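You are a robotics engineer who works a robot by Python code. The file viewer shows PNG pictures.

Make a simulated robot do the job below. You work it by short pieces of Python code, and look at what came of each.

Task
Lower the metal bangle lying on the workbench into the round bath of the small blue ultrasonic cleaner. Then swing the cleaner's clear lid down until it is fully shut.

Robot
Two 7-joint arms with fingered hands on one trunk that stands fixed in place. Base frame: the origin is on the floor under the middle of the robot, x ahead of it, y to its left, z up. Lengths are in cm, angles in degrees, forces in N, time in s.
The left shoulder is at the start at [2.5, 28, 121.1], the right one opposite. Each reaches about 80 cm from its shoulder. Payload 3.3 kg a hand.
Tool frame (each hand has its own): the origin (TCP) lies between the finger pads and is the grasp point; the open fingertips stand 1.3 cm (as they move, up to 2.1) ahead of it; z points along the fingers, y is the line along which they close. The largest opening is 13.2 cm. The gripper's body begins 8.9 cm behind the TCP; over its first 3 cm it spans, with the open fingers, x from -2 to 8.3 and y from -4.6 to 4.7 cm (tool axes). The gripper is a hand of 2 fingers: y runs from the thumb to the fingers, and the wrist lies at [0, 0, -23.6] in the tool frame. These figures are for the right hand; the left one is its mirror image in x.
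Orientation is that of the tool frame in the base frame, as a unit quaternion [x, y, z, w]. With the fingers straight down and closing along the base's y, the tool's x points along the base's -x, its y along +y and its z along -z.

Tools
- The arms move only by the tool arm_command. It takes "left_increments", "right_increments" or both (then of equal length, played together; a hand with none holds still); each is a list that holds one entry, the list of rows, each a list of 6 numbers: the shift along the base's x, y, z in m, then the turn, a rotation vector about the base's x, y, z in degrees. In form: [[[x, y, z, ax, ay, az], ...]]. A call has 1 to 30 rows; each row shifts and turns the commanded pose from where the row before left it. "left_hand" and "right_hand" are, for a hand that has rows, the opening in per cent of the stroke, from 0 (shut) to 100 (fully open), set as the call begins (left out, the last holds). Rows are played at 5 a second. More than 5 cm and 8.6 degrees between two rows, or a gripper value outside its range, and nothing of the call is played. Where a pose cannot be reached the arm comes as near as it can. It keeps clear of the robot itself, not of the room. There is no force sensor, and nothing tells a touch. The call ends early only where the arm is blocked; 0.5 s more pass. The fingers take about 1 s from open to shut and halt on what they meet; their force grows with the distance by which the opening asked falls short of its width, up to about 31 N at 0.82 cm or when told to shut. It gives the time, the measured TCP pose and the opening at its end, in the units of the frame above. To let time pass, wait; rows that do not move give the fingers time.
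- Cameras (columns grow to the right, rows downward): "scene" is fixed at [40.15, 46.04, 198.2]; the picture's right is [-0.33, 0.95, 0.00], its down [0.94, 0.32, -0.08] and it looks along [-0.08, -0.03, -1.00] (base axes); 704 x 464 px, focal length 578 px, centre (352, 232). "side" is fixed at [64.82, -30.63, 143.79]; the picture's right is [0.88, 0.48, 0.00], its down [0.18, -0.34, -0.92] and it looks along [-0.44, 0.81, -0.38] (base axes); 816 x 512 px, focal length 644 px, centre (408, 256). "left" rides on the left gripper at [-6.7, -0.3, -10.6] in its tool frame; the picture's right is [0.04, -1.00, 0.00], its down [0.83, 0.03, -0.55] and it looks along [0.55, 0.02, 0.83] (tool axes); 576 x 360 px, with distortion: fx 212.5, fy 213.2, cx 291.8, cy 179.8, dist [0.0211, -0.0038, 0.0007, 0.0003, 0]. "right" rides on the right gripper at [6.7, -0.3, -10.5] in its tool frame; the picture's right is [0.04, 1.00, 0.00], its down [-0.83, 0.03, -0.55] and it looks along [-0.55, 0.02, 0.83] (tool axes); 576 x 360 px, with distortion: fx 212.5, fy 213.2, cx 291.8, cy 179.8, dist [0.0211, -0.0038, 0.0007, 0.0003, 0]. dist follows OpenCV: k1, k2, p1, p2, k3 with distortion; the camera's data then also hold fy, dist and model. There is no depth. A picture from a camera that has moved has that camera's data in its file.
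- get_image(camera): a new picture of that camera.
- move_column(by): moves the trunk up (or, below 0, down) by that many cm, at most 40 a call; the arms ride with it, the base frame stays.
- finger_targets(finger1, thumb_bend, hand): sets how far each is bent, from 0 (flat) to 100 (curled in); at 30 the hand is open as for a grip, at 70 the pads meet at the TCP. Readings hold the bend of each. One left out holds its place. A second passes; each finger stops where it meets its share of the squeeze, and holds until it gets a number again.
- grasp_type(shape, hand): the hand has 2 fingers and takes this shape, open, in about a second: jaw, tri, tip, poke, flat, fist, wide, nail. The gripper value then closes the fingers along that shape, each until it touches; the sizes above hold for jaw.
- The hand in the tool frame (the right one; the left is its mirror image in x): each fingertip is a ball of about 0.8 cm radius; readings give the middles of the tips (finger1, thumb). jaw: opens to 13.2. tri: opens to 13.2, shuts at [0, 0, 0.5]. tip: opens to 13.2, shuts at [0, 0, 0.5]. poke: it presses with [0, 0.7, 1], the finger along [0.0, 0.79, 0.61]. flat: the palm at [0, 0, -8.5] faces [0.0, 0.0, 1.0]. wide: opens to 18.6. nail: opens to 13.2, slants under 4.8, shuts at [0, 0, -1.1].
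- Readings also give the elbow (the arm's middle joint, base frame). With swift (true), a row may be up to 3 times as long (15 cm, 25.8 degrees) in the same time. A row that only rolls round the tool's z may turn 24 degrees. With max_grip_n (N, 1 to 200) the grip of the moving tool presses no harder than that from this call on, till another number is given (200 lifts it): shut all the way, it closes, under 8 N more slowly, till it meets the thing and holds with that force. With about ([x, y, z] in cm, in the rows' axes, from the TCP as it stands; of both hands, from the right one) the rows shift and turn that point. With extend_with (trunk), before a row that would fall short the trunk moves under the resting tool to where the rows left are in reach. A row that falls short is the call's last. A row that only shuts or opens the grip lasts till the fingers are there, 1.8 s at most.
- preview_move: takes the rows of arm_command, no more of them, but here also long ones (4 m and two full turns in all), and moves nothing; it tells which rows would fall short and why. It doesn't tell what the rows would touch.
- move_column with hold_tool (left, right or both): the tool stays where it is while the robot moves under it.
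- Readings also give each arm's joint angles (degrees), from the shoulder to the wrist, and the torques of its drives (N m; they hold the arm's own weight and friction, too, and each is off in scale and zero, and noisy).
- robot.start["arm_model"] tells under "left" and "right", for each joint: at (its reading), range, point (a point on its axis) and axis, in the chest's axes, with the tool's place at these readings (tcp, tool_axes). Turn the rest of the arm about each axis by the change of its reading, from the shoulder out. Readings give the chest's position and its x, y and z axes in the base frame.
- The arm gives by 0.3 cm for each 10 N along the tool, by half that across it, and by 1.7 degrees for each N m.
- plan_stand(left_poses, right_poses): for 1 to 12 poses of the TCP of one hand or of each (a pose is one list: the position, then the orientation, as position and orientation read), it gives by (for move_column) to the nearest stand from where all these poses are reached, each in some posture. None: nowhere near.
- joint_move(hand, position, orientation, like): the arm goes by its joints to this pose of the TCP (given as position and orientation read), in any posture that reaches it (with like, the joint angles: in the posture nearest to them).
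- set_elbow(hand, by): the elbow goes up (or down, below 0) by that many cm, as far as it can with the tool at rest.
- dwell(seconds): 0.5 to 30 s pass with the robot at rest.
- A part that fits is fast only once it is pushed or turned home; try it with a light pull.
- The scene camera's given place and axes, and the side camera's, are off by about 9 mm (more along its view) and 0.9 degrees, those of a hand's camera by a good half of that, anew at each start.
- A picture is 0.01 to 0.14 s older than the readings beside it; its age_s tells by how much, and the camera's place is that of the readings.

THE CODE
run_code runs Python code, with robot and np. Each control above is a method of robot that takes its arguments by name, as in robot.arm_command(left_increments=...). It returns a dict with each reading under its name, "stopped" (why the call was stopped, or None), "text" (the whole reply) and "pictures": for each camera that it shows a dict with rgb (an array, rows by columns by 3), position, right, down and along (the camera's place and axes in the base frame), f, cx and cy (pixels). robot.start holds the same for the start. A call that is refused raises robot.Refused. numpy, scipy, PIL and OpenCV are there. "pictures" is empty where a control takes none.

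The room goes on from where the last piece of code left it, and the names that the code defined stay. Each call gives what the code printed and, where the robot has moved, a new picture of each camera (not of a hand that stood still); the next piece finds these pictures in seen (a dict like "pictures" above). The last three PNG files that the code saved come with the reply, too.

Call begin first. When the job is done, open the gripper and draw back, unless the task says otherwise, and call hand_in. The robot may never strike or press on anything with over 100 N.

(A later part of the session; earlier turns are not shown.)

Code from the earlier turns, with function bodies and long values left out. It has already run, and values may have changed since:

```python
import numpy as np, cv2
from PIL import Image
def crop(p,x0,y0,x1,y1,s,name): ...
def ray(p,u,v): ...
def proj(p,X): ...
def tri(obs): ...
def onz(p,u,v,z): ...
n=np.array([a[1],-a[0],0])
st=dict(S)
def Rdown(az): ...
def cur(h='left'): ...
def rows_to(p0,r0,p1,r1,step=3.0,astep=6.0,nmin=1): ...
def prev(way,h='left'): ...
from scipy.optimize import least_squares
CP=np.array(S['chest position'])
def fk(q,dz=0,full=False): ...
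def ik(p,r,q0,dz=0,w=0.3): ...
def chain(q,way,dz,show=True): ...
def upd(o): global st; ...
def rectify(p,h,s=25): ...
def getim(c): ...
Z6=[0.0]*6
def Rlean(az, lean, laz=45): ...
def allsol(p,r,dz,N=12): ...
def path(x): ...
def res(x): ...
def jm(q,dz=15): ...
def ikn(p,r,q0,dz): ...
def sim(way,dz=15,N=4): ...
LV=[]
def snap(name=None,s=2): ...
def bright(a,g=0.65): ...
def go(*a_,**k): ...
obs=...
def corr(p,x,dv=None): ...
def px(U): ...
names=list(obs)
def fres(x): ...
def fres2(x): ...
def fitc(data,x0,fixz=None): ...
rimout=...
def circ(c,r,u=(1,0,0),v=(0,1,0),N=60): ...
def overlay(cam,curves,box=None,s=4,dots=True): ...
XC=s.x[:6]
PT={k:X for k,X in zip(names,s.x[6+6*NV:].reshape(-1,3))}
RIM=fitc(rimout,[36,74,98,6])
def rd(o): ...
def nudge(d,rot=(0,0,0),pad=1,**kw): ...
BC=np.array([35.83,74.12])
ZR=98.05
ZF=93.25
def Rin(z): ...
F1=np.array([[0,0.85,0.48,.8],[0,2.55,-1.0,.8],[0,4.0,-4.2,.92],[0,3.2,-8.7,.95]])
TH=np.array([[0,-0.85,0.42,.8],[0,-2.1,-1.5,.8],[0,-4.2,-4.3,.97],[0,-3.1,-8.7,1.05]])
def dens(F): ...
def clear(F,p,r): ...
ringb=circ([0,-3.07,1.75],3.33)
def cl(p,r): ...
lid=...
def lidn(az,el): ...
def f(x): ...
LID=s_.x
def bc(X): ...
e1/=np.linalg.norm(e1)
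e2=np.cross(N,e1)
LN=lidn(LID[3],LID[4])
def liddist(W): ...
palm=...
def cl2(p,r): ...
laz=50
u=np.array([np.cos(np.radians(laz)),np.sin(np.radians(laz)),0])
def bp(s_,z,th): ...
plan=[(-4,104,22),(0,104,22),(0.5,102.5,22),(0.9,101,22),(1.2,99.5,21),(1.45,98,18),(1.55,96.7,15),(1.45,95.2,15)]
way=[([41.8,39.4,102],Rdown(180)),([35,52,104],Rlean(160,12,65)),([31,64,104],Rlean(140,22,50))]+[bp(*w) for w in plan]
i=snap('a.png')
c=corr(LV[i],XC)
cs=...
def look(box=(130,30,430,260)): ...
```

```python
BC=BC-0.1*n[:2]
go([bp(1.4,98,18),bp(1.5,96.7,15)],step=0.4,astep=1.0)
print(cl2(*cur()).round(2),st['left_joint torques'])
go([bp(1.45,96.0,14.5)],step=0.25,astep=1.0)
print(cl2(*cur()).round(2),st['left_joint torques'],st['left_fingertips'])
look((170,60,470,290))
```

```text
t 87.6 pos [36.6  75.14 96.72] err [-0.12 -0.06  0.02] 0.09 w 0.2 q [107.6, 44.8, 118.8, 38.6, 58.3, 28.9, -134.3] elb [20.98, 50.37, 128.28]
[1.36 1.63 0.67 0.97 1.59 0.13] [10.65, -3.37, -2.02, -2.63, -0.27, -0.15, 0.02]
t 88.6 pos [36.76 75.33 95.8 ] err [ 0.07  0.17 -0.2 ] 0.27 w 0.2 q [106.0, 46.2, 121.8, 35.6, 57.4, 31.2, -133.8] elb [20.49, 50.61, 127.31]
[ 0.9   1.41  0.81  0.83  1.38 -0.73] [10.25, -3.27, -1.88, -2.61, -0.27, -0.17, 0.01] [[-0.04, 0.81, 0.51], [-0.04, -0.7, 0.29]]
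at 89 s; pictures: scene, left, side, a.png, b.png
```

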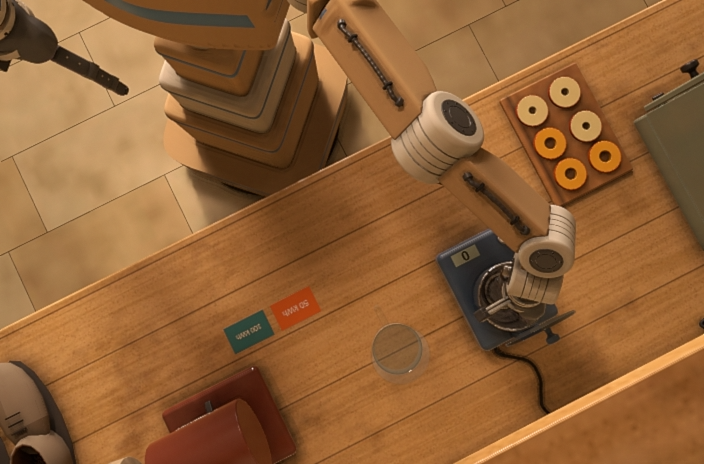

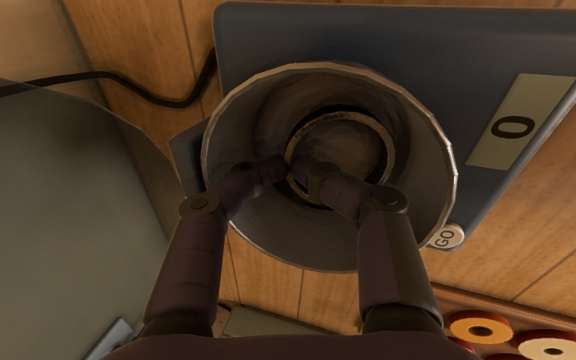

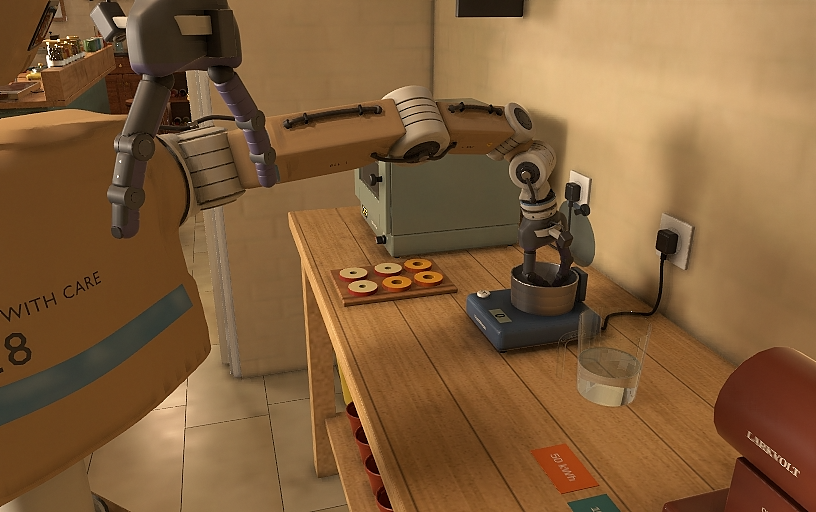

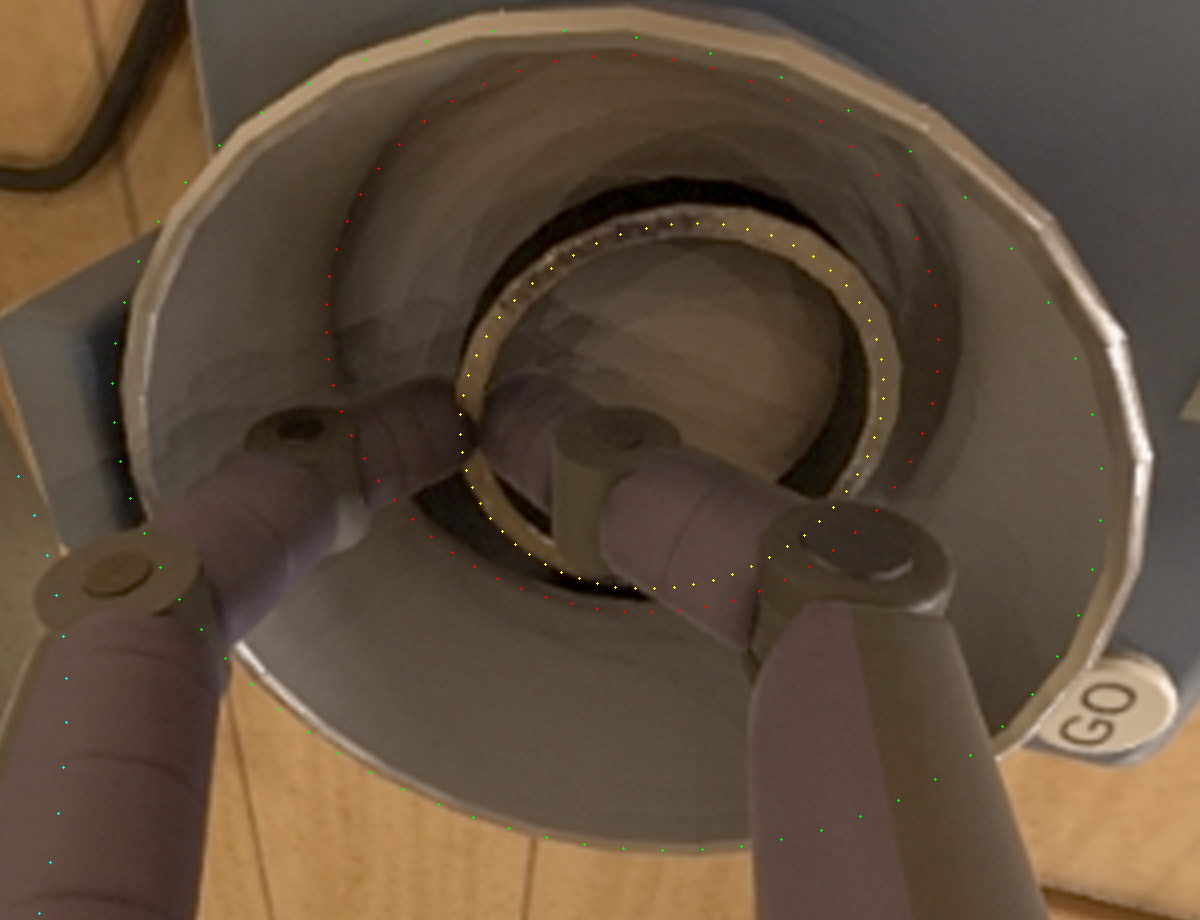

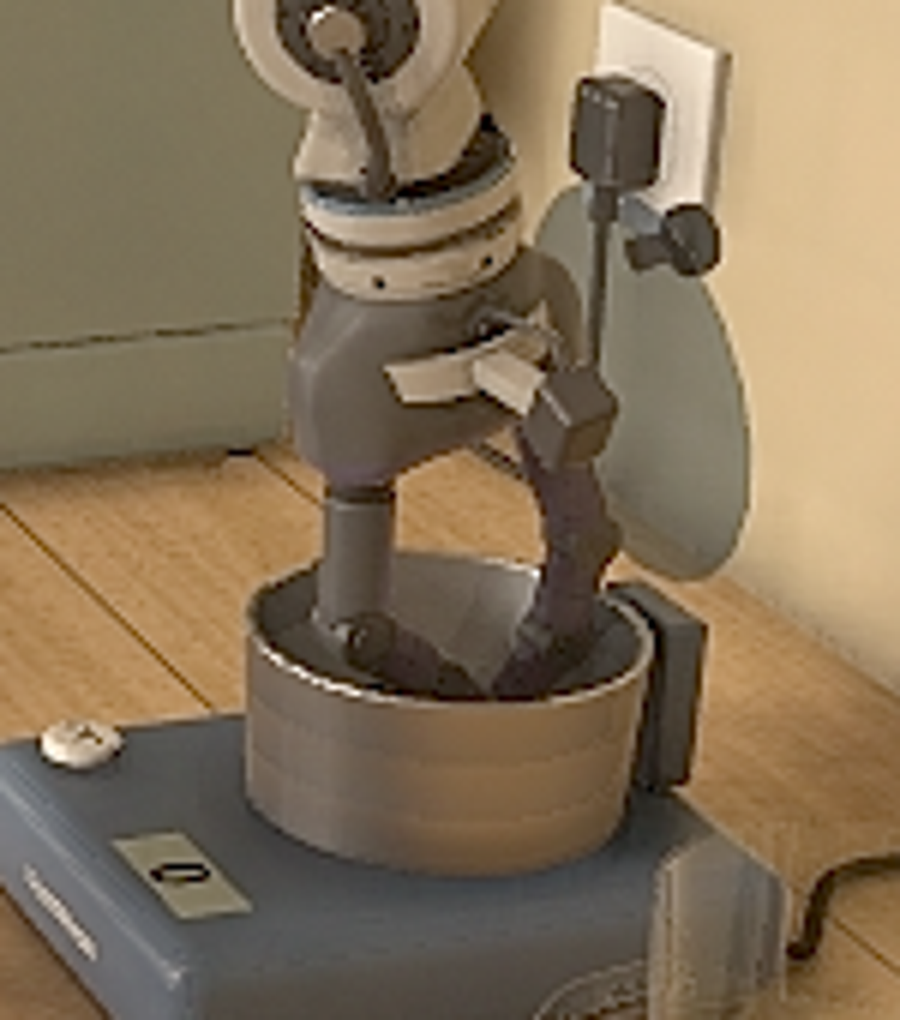

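```python
go([bp(1.3,95.3,14.5)],step=0.2,astep=1.0)
print(cl2(*cur()).round(2),st['left_joint torques'],st['left_fingertips'])
i=snap();Image.fromarray(overlay(LV[i],[],(170,50,470,290),3)).save('c.png')
o=upd(robot.arm_command(left_increments=[[Z6]],left_hand=9));rd(o)
rd(upd(robot.dwell(seconds=0.6)))
look((170,50,470,290))
```

```text
t 89.5 pos [36.66 74.92 95.58] err [ 0.06 -0.12  0.28] 0.27 w 0.21 q [105.4, 44.8, 120.0, 38.3, 57.8, 28.3, -133.9] elb [21.43, 50.22, 127.63]
[ 1.22  0.97  0.4   1.22  1.77 -0.95] [10.57, -3.09, -1.95, -2.63, -0.18, -0.08, 0.02] [[-0.04, 0.81, 0.51], [-0.04, -0.7, 0.29]]
90.6 [36.65, 74.91, 95.58] [0.339, 0.933, 0.118, 0.041] 1.12 [[-0.03, 1.25, 0.53], [0.03, -1.35, 0.45]] [10.35, -2.89, -1.93, -2.71, -0.29, -0.1, 0.03] None
91.2 [36.66, 74.91, 95.58] [0.339, 0.933, 0.118, 0.041] 1.12 [[-0.05, 1.42, 0.49], [-0.03, -1.39, 0.47]] [10.35, -2.87, -1.98, -2.81, -0.28, -0.1, 0.03] None
at 91 s; pictures: scene, left, side, c.png, a.png, b.png
```

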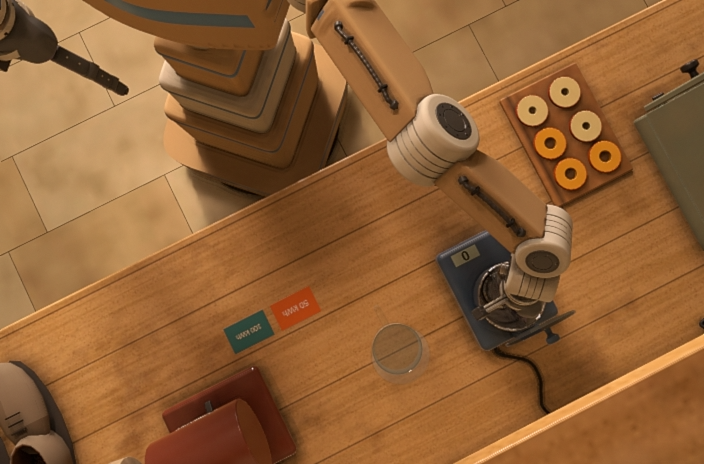

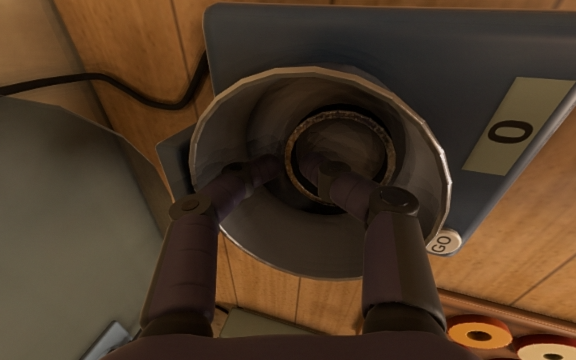

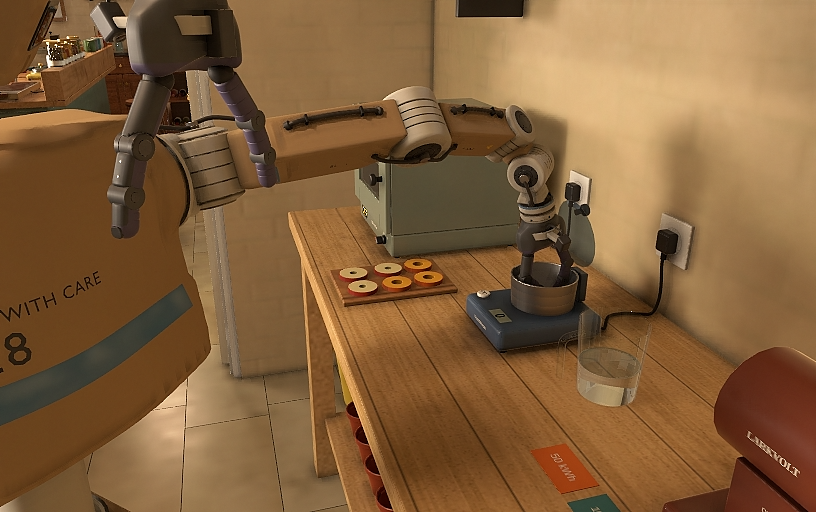

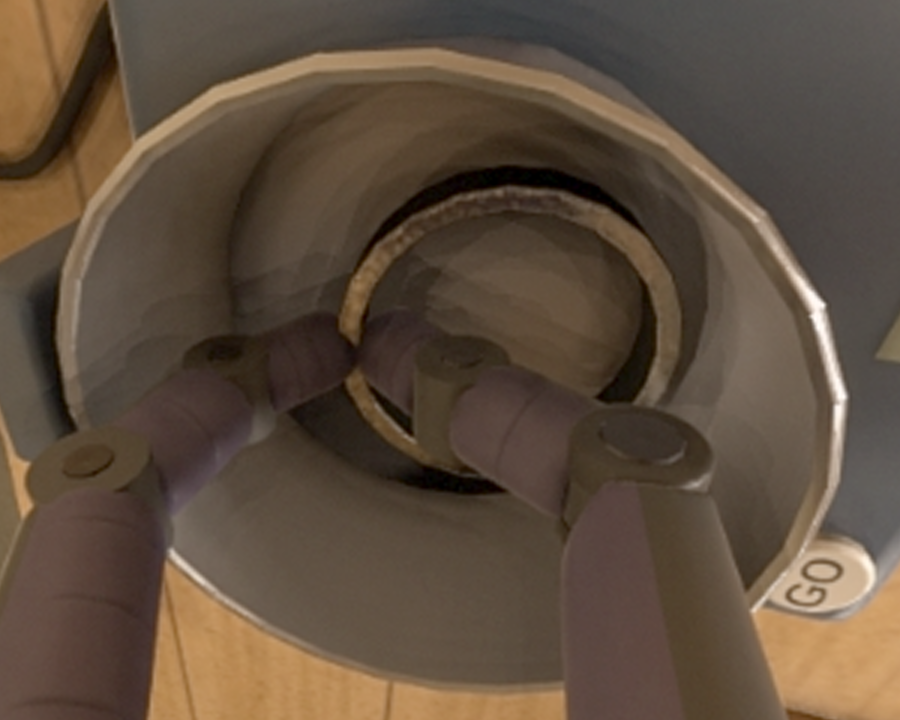

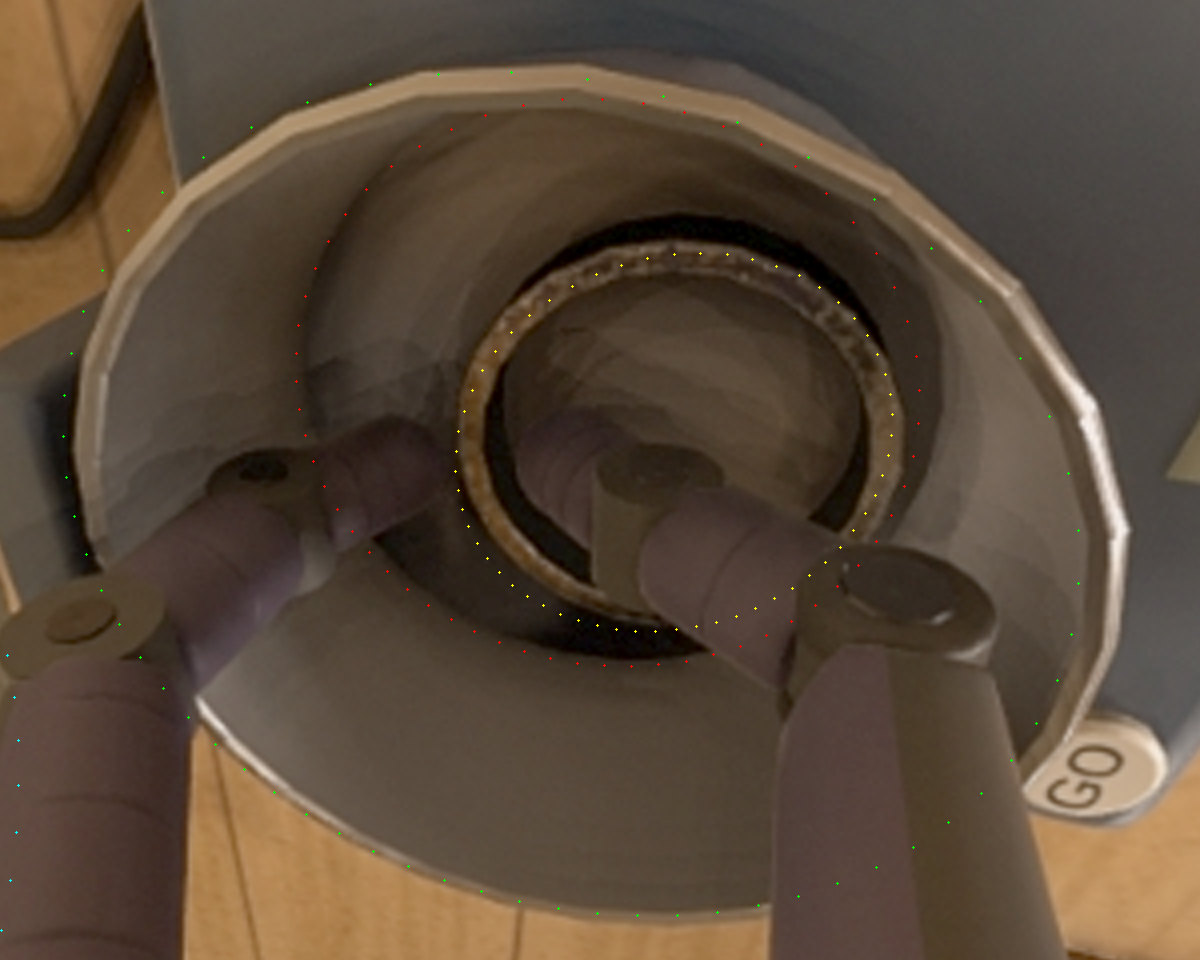

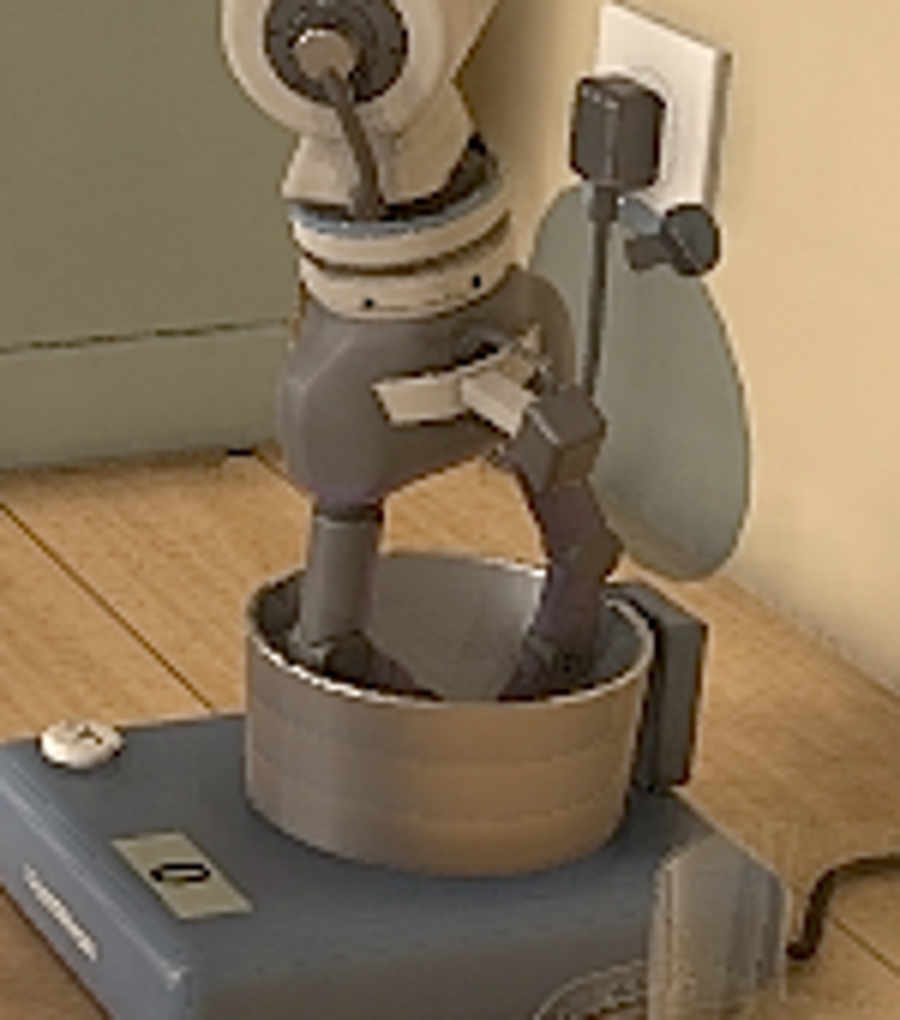

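```python
go([bp(1.1,97,16),bp(0.8,99,20),bp(0.0,101.5,22)],step=0.6,astep=1.5)
go([bp(-4,104,24),bp(-7,107,26)],step=1.2,astep=2)
snap('a.png')
```

```text
t 94.1 pos [ 35.67  74.08 101.26] err [-0.09  0.03 -0.24] 0.56 w 1.12 q [114.5, 30.5, 103.1, 66.3, 60.2, 11.2, -143.6] elb [24.04, 45.46, 133.12]
t 97.0 pos [ 31.41  68.67 107.03] err [ 0.15 -0.02  0.03] 0.44 w 1.12 q [120.9, 15.0, 91.3, 97.9, 65.4, 2.7, -158.7] elb [26.2, 38.15, 137.78]
at 97 s; pictures: scene, left, side, a.png
```

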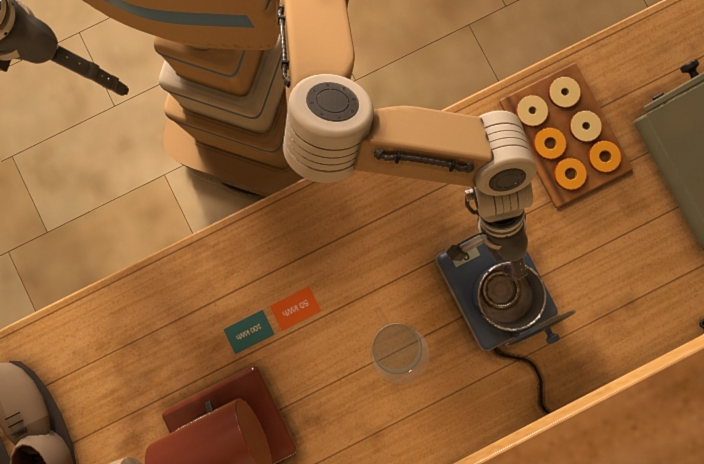

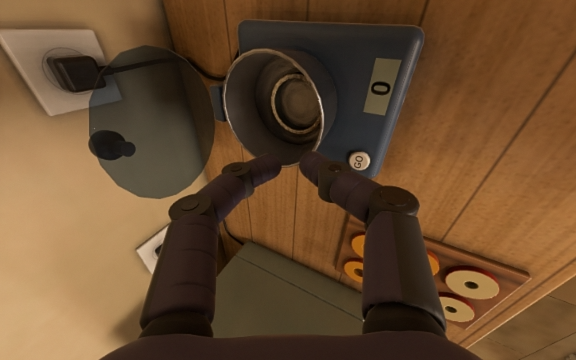

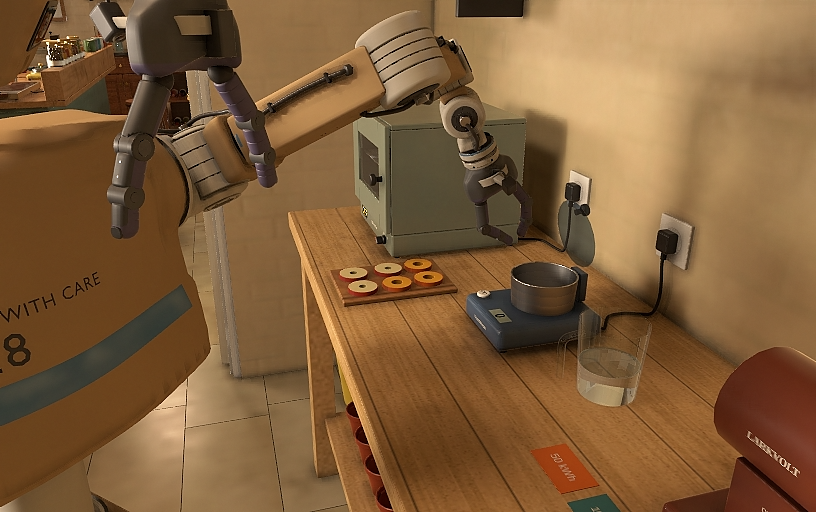

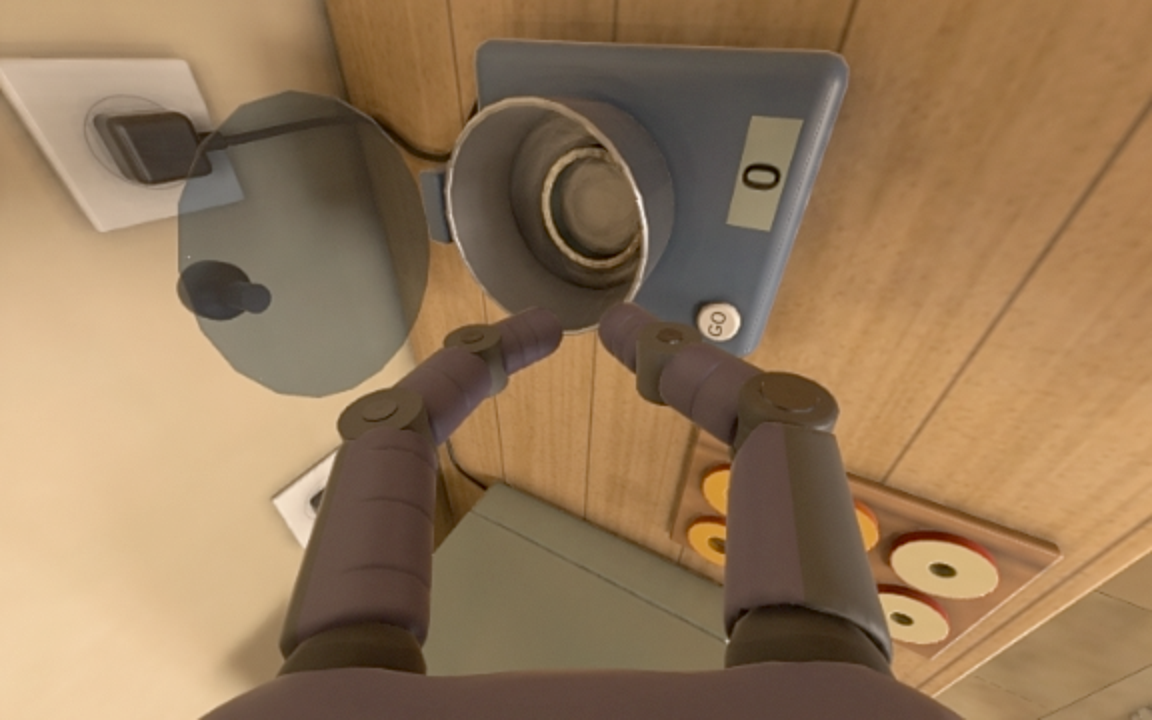

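```python
BC=np.array([35.78,74.07]);n=np.array([np.cos(np.radians(45.1)),np.sin(np.radians(45.1)),0]);a=np.array([-n[1],n[0],0])
def W(s_,t_,z): return np.r_[BC,z]+n*s_+a*t_
RK=lambda th:Rlean(225.1,th,45.1)
dzt=st['chest position'][2]-CP[2]
way=[(W(-7,0,114),Rlean(180,32,45)),(W(-5,0,117),RK(34)),(W(5.2,0,116),RK(34)),(W(6.9,0,110.4),RK(32)),(W(1,0,108.5),RK(32)),(W(-4.3,0,100.6),RK(32))]
sim(way,dzt,2);prev(way)
```

```text
[ 31.  69. 111.] [ 129.   15.   92.   98.   63.    6. -142.] 0.0 [ 24.  39. 141.] [ 23.  61. 131.]
   [ 31.  69. 114.] [ 136.   14.   91.   99.   60.    9. -124.] 0.0 [ 22.  38. 143.] [ 22.  60. 134.]
   [ 32.  70. 116.] [ 140.   14.   93.   97.   57.   12. -101.] 0.0 [ 21.  38. 144.] [ 22.  61. 135.]
   [ 32.  71. 117.] [143.  15.  95.  94.  53.  14. -78.] 0.0 [ 20.  38. 145.] [ 23.  61. 137.]
   [ 36.  74. 116.] [140.  22. 100.  77.  52.  18. -70.] 0.0 [ 20.  42. 143.] [ 27.  65. 136.]
   [ 39.  78. 116.] [137.  33. 108.  56.  49.  27. -63.] 0.0 [ 19.  46. 140.] [ 30.  68. 136.]
   [ 40.  78. 113.] [132.  36. 110.  52.  49.  26. -61.] 0.0 [ 20.  47. 138.] [ 31.  69. 133.]
   [ 41.  79. 110.] [128.  39. 113.  47.  48.  26. -59.] 0.0 [ 20.  48. 136.] [ 32.  70. 130.]
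   [ 39.  77. 109.] [128.  32. 107.  64.  50.  16. -64.] 0.0 [ 22.  46. 137.] [ 30.  68. 129.]
   [ 36.  75. 108.] [128.  26. 103.  77.  52.   9. -68.] 0.0 [ 23.  43. 138.] [ 28.  66. 129.]
   [ 35.  73. 105.] [124.  24. 105.  88.  52.   0. -73.] 0.0 [ 24.  42. 137.] [ 26.  64. 125.]
   [ 33.  71. 101.] [120.  23. 107.  96.  51.  -8. -78.] 0.0 [ 25.  42. 136.] [ 24.  62. 121.]
every row is in reach
left fingertips at the last pose, as now bent (base frame): [[31.9, 72.3, 100.2], [33.8, 70.3, 100.2]]
at 97 s; pictures: scene, side
```

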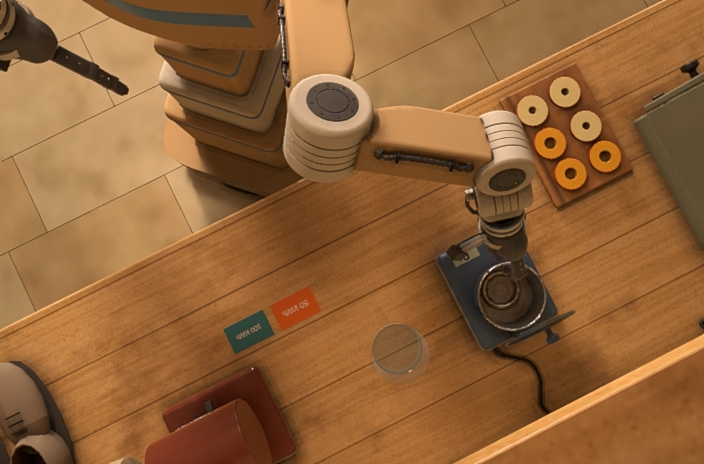

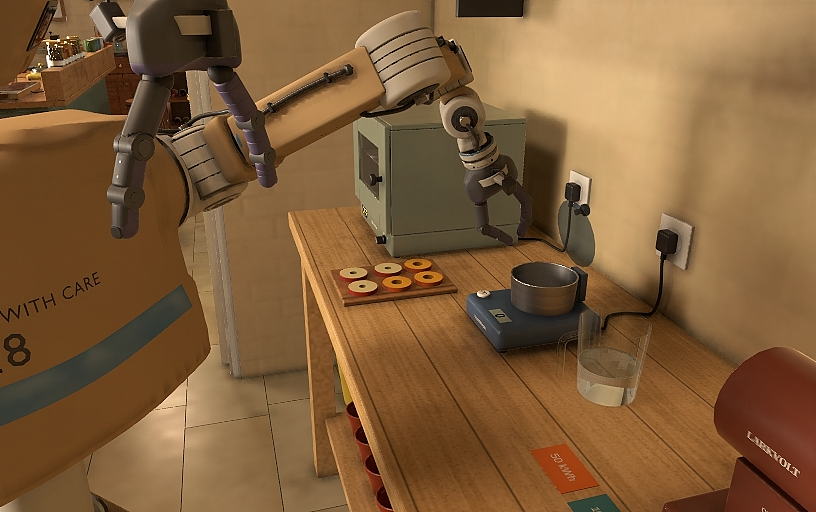

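```python
go([(W(-7,0,113),Rlean(180,32,45)),(W(-5,0,115),RK(34))],step=2,astep=6,grip=40)
k0=snap('a.png')
go([(W(5,0,115),RK(34))],step=1.5)
k1=snap('b.png')
crop({'rgb':bright(getim('side')['rgb'])},500,130,650,300,6,'c.png')
```

```text
t 100.4 pos [ 32.23  70.47 115.15] err [-0.02 -0.06  0.15] 0.39 w 5.27 q [139.5, 15.0, 94.4, 96.3, 55.3, 10.5, -79.1] elb [20.59, 38.31, 144.46]
t 102.2 pos [ 39.16  77.77 114.96] err [-0.15  0.16 -0.04] 0.41 w 5.27 q [135.0, 30.8, 105.0, 59.9, 50.4, 23.2, -62.7] elb [19.9, 45.28, 140.12]
at 102 s; pictures: scene, left, side, a.png, b.png, c.png
```

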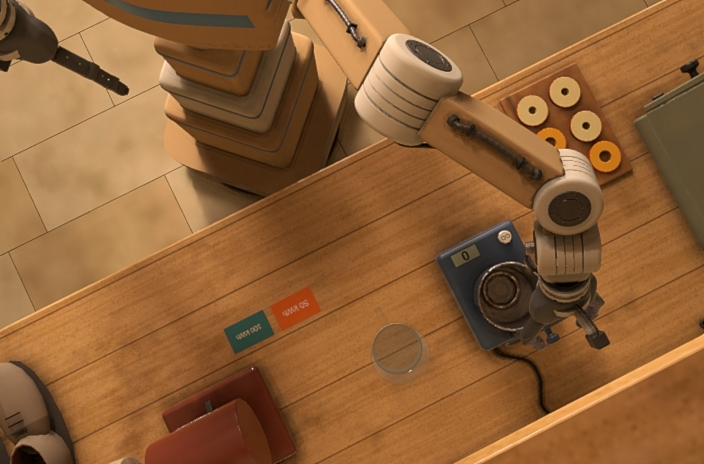

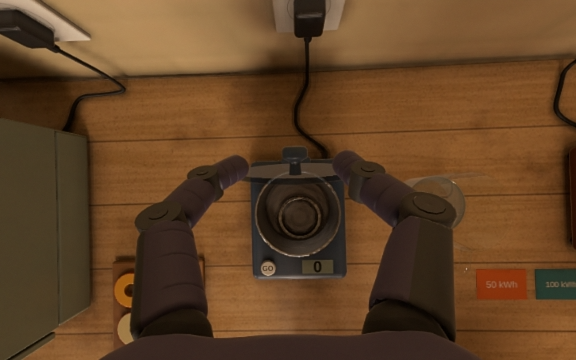

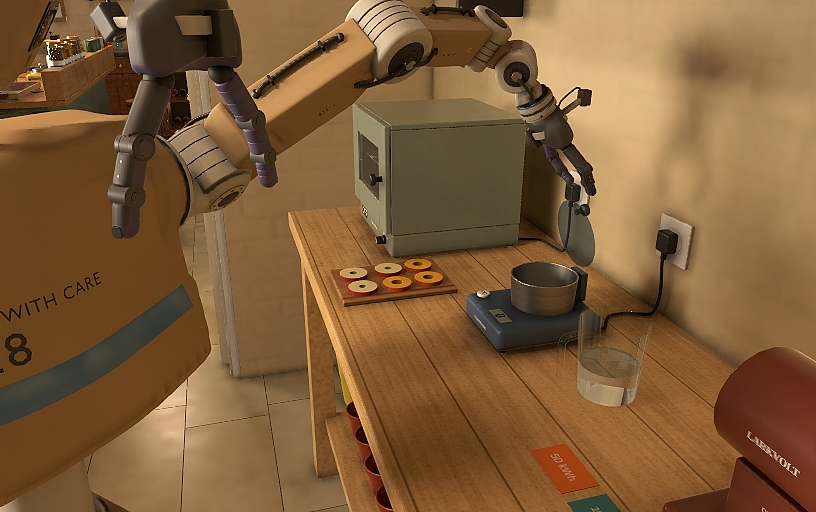

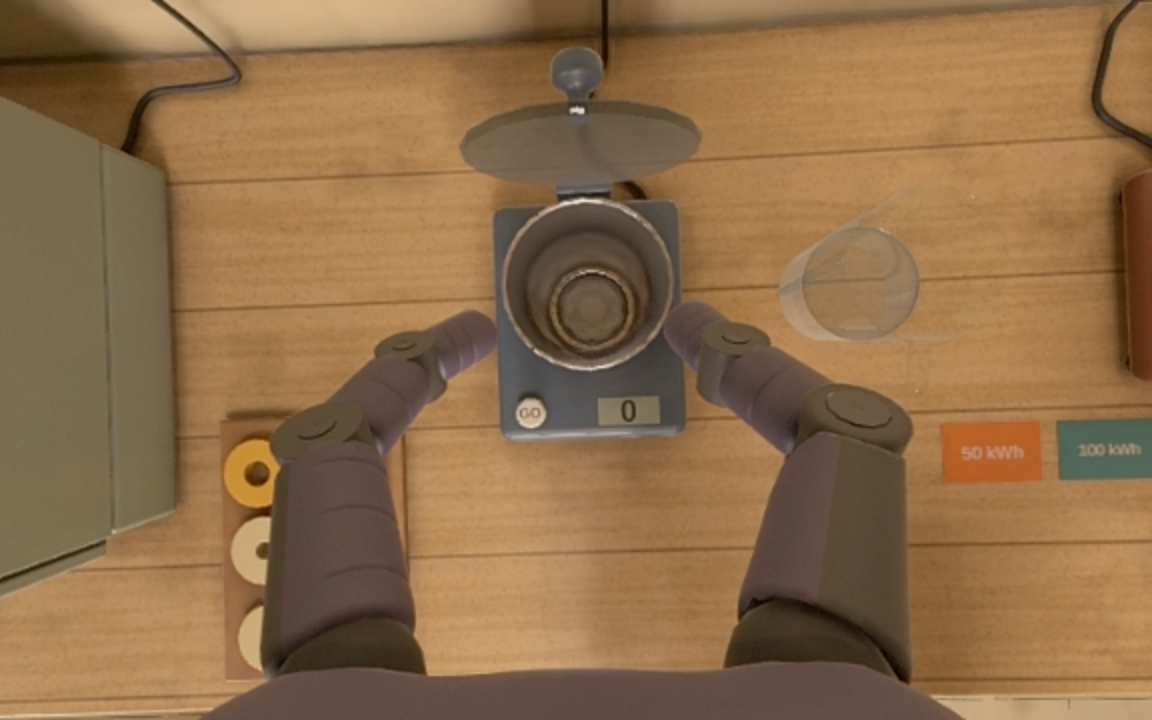

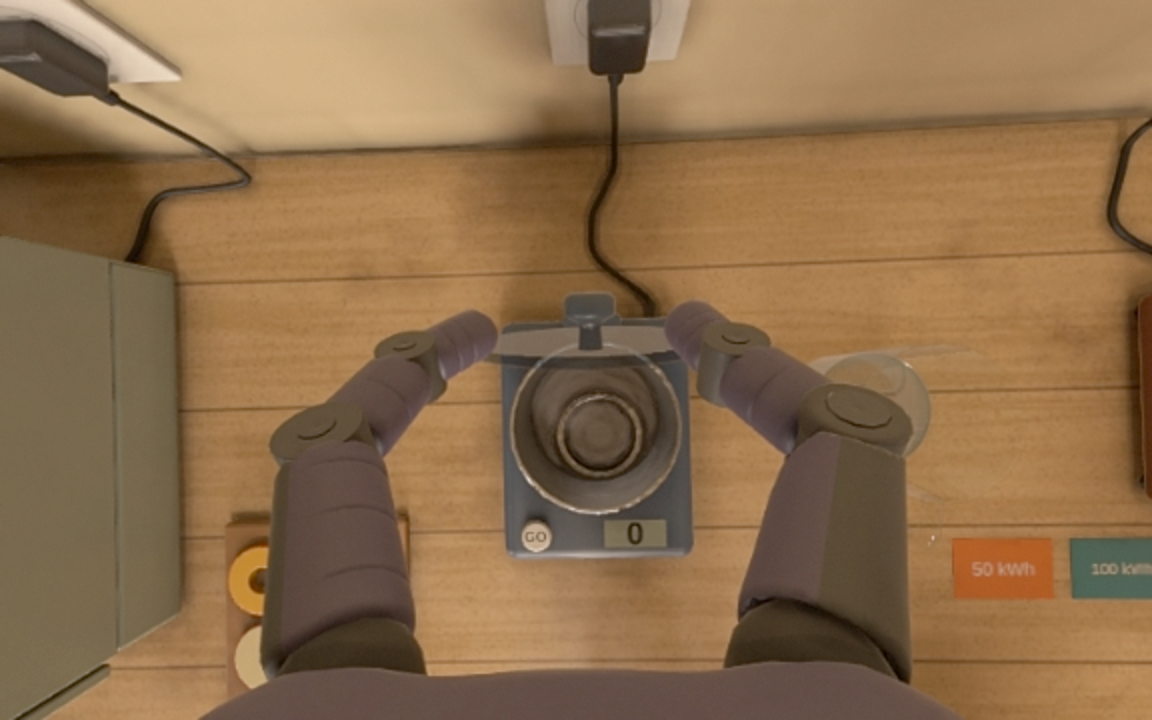

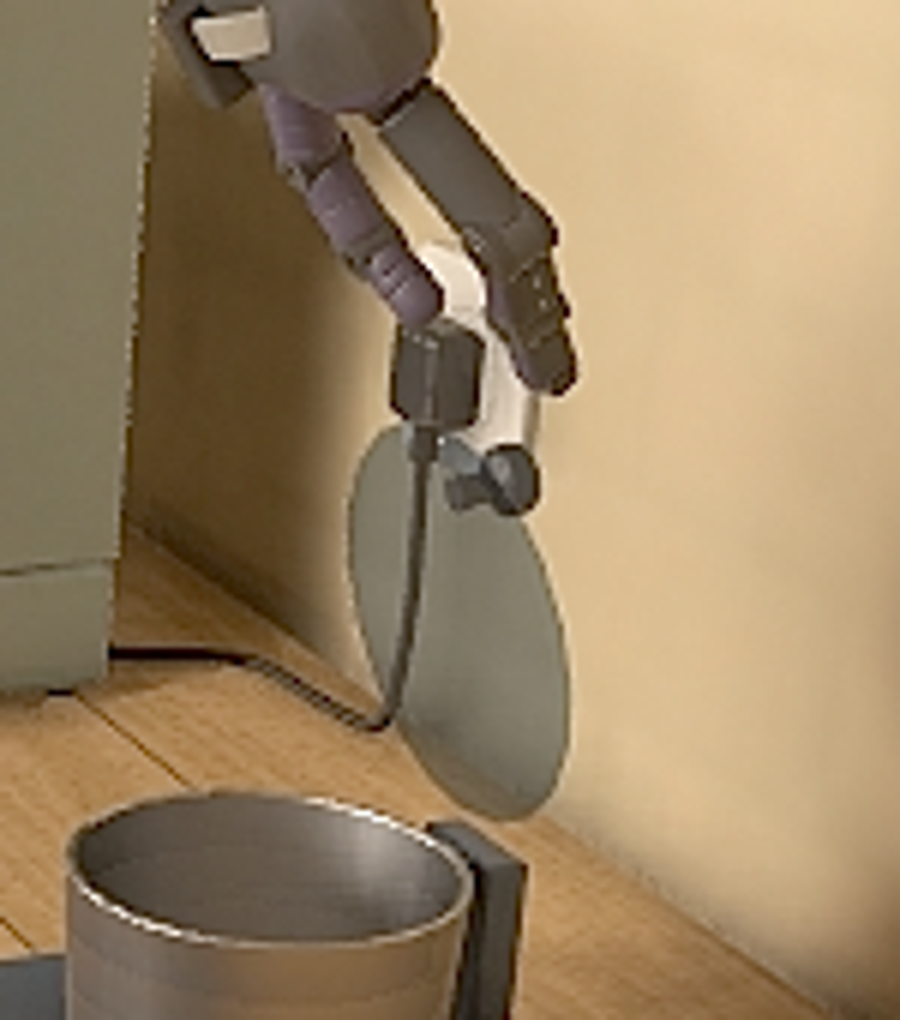

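```python
kx=k0-1
new={kx:{'GO':(718,322),'zero':(761,176),'dTL':(727,224),'dTR':(754,116),'dBR':(803,119),'dBL':(769,231),'head':(214,290),'stem':(255,298)},
k0:{'GO':(530,412),'zero':(628,411),'dTL':(597,398),'dTR':(659,396),'dBR':(660,423),'dBL':(598,425),'head':(577,70),'c1':(941,423),'c2':(945,482),'c3':(1039,421),'c4':(1041,480),'g1':(1057,421),'g2':(1059,479)},
k1:{'GO':(536,536),'zero':(635,533),'dTL':(604,520),'dTR':(666,519),'dBR':(667,547),'dBL':(605,548),'head':(590,308),'stem':(591,346),'c1':(952,538),'c2':(955,598),'c3':(1053,538),'c4':(1053,598),'g1':(1070,538),'g2':(1071,597)}}
for i,d in new.items():
    for k,U in d.items(): obs[k][i]=U
NV=len(LV)
s=least_squares(fres2,np.r_[XC,np.zeros(6*NV),np.array([PT[k] for k in names]).ravel()],max_nfev=15)
XC=s.x[:6];DV=s.x[6:6+6*NV].reshape(-1,6);print('cam',XC.round(2),'rms',np.sqrt(np.mean(s.fun**2)),DV[[kx,k0,k1]].round(2))
PT={k:X for k,X in zip(names,s.x[6+6*NV:].reshape(-1,3))}
CV=[corr(LV[i],XC,DV[i]) for i in range(NV)]
rimout.update({k0:[(503,283),(674,284),(588,198),(590,371)],k1:[(510,428),(682,427),(597,514)],kx:[(447,195),(530,96),(647,225)]})
RIM=fitc(rimout,[36,74,98,6]);BC=RIM[:2].copy()
lid.update({k0:[(460,148),(702,135),(580,184)],kx:[(290,91),(429,240),(320,396),(178,230)]})
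s_=least_squares(f,LID);LID=s_.x;print(LID.round(2),np.sqrt(np.mean(s_.fun**2)))
print('lid c',bc(LID[:3]),'stem',bc(PT['stem']),'head',bc(PT['head']),'bench',PT['c1'][2])
print('knob width',np.linalg.norm(onz(CV[k1],*px((564,308)),PT['head'][2])-onz(CV[k1],*px((616,308)),PT['head'][2])))
def hinge(c0,c1,ang):
    ch=c1-c0;L=np.linalg.norm(ch);return (c0+c1)/2+np.array([ch[1],-ch[0]])/L*(L/2)/np.tan(np.radians(ang/2))
H=hinge(np.array([0,RIM[2]+0.2]),bc(LID[:3])[[0,2]],90-LID[4]);print('hinge',H)
```

```text
cam [ 0.18  0.1  -0.51 -0.38 -0.36  0.12] rms 0.682243324802119 [[-0.04 -0.01  0.03  0.    0.02  0.11]
 [-0.02  0.02  0.01 -0.03 -0.01 -0.07]
 [ 0.03  0.05 -0.    0.01 -0.11 -0.13]]
[35.75 73.95 98.3   6.01] rms 0.085
[ 39.64  77.85 105.61  45.37   8.77   6.11] 0.05816541593196747
lid c [  5.5   -0.   105.61] stem [ 5.2100e+00 -2.0000e-02  1.0953e+02] head [ 6.8600e+00 -2.0000e-02  1.1003e+02] bench 87.76250434207205
knob width 2.199560440950702
hinge [ 6.89664442 98.84723479]
at 102 s; pictures: none, as the robot has not moved
```

```python
H=np.array([6.9,98.7]);hd=bc(PT['head'])[[0,2]];RH=np.linalg.norm(hd-H);A0=np.degrees(np.arctan2(*(hd-H)[::-1]));print(RH,A0)
def kp(phi,th,dr=0):
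    an=np.radians(A0+phi);c=H+(RH+dr)*np.array([np.cos(an),np.sin(an)]);r=RK(th)
    return (W(c[0],0,c[1])-r.apply([0,0,0.45]),r)
go([kp(0,30,3.5)],step=1,grip=34)
go([kp(0,30,0)],step=0.6)
i=snap();c=corr(LV[i],XC);print(bc(cur()[0]+cur()[1].apply([0,0,.45])))
Image.fromarray(overlay(c,[np.array([PT['head']]),np.array([cur()[0]+cur()[1].apply([0,0,.45])])],(190,90,400,260),5)).save('a.png')
crop({'rgb':bright(getim('side')['rgb'])},520,150,640,290,7,'b.png')
```

```text
11.330070608782629 90.20227905196295
t 103.5 pos [ 40.65  78.67 113.87] err [ 0.22  0.03 -0.05] 0.48 w 4.45 q [132.9, 39.7, 113.5, 42.5, 49.6, 35.8, -58.4] elb [18.3, 48.66, 137.21]
t 105.3 pos [ 40.32  78.6  110.25] err [-0.11 -0.05 -0.17] 0.15 w 4.45 q [128.3, 38.5, 112.3, 47.8, 49.5, 28.5, -59.3] elb [19.73, 48.06, 135.9]
[6.7400e+00 4.0000e-02 1.0986e+02]
at 105 s; pictures: scene, left, side, a.png, b.png
```

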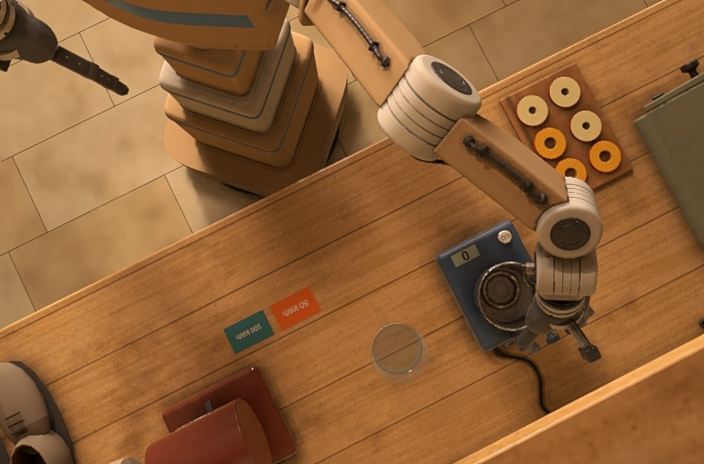

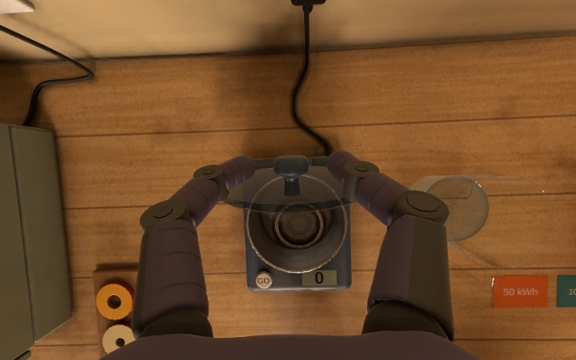

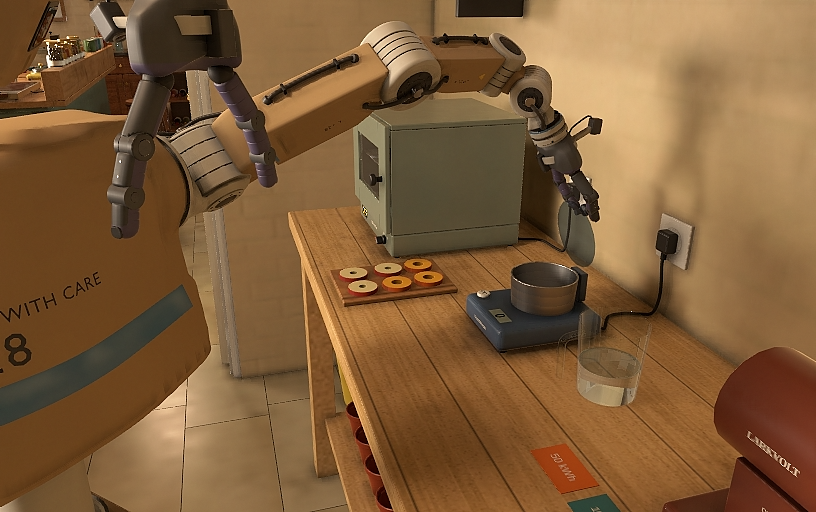

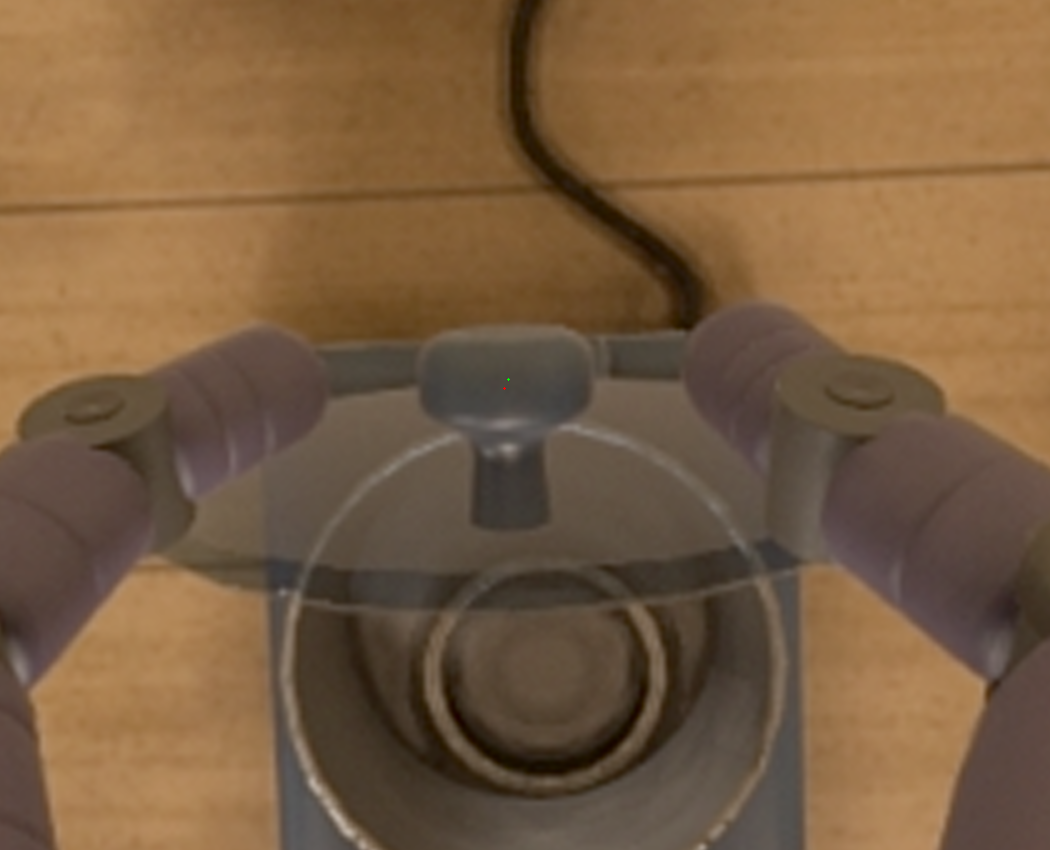

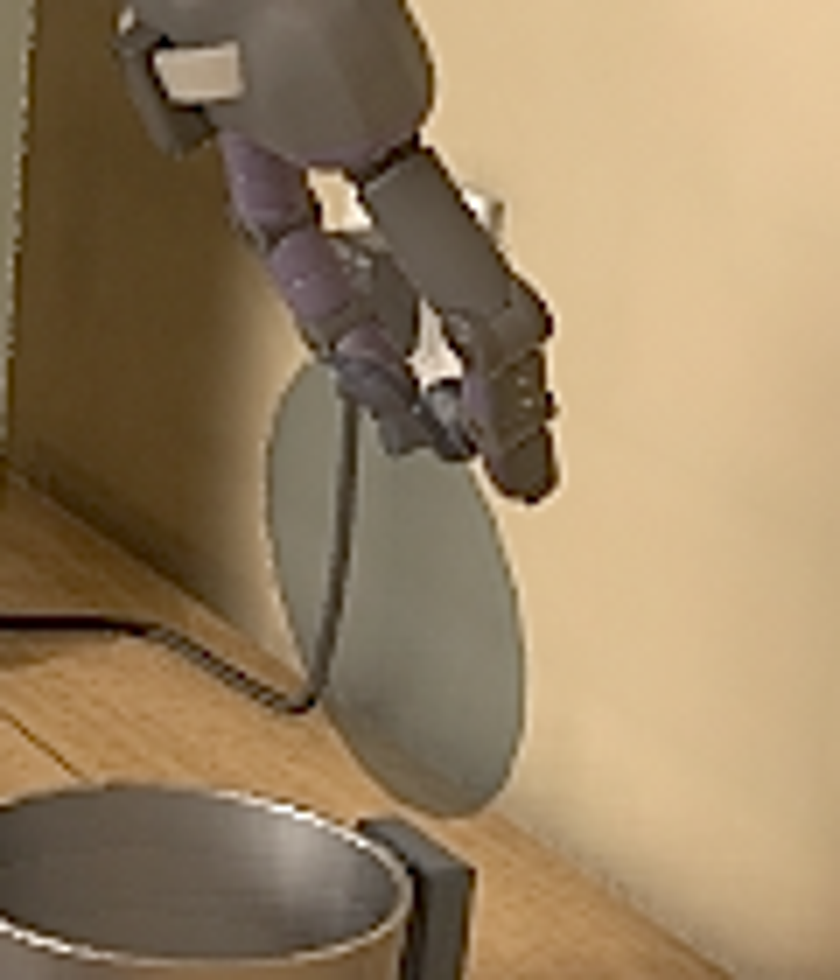

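```python
o=upd(robot.arm_command(left_increments=[[Z6]],left_hand=0,max_grip_n=5));rd(o)
rd(upd(robot.dwell(seconds=0.5)))
def arc(f0,f1,t0,t1,dr0=0,dr1=0,stp=2.0):
    N=int(np.ceil(abs(f1-f0)/stp));rows=[];p,r=kp(f0,t0,dr0)
    for t in np.linspace(0,1,N+1)[1:]:
        p1,r1=kp(f0+(f1-f0)*t,t0+(t1-t0)*t,dr0+(dr1-dr0)*t)
        rows.append(list(map(float,np.r_[(p1-p)/100,(r1*r.inv()).as_rotvec(degrees=True)])));p,r=p1,r1
    o=upd(robot.arm_command(left_increments=[rows]));rd(o)
    c=bc(cur()[0]+cur()[1].apply([0,0,.45]));d=c[[0,2]]-H
    print('pinch',c,'r',np.linalg.norm(d).round(2),'phi',(np.degrees(np.arctan2(d[1],d[0]))%360-A0).round(1))
def look2():
    i=snap();c=corr(LV[i],XC)
    Image.fromarray(overlay(c,[circ(RIM[:3],RIM[3])],(170,30,420,300),4)).save('a.png')
    crop({'rgb':bright(getim('side')['rgb'])},460,170,630,360,5,'b.png')
arc(0,20,30,33)
look2()
```

```text
107.0 [40.44, 78.61, 110.25] [-0.369, 0.893, 0.099, 0.238] 1.53 [[-0.09, 1.65, 0.49], [0.01, -1.68, 0.5]] [10.59, -5.78, -2.61, -3.27, -0.88, -0.18, 0.04] None
107.5 [40.43, 78.61, 110.27] [-0.369, 0.893, 0.099, 0.238] 1.43 [[-0.09, 1.65, 0.49], [0.01, -1.68, 0.5]] [10.02, -5.13, -2.72, -3.49, -1.04, -0.1, 0.03] None
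109.9 [37.64, 75.81, 109.49] [-0.366, 0.887, 0.11, 0.26] 1.39 [[-0.09, 1.65, 0.49], [-0.01, -1.72, 0.62]] [10.16, -5.37, -4.95, -3.17, -1.2, -0.11, 0.04] None
pinch [ 2.8900e+00 -3.0000e-02  1.0911e+02] r 11.16 phi 20.9
at 110 s; pictures: scene, left, side, a.png, b.png
```

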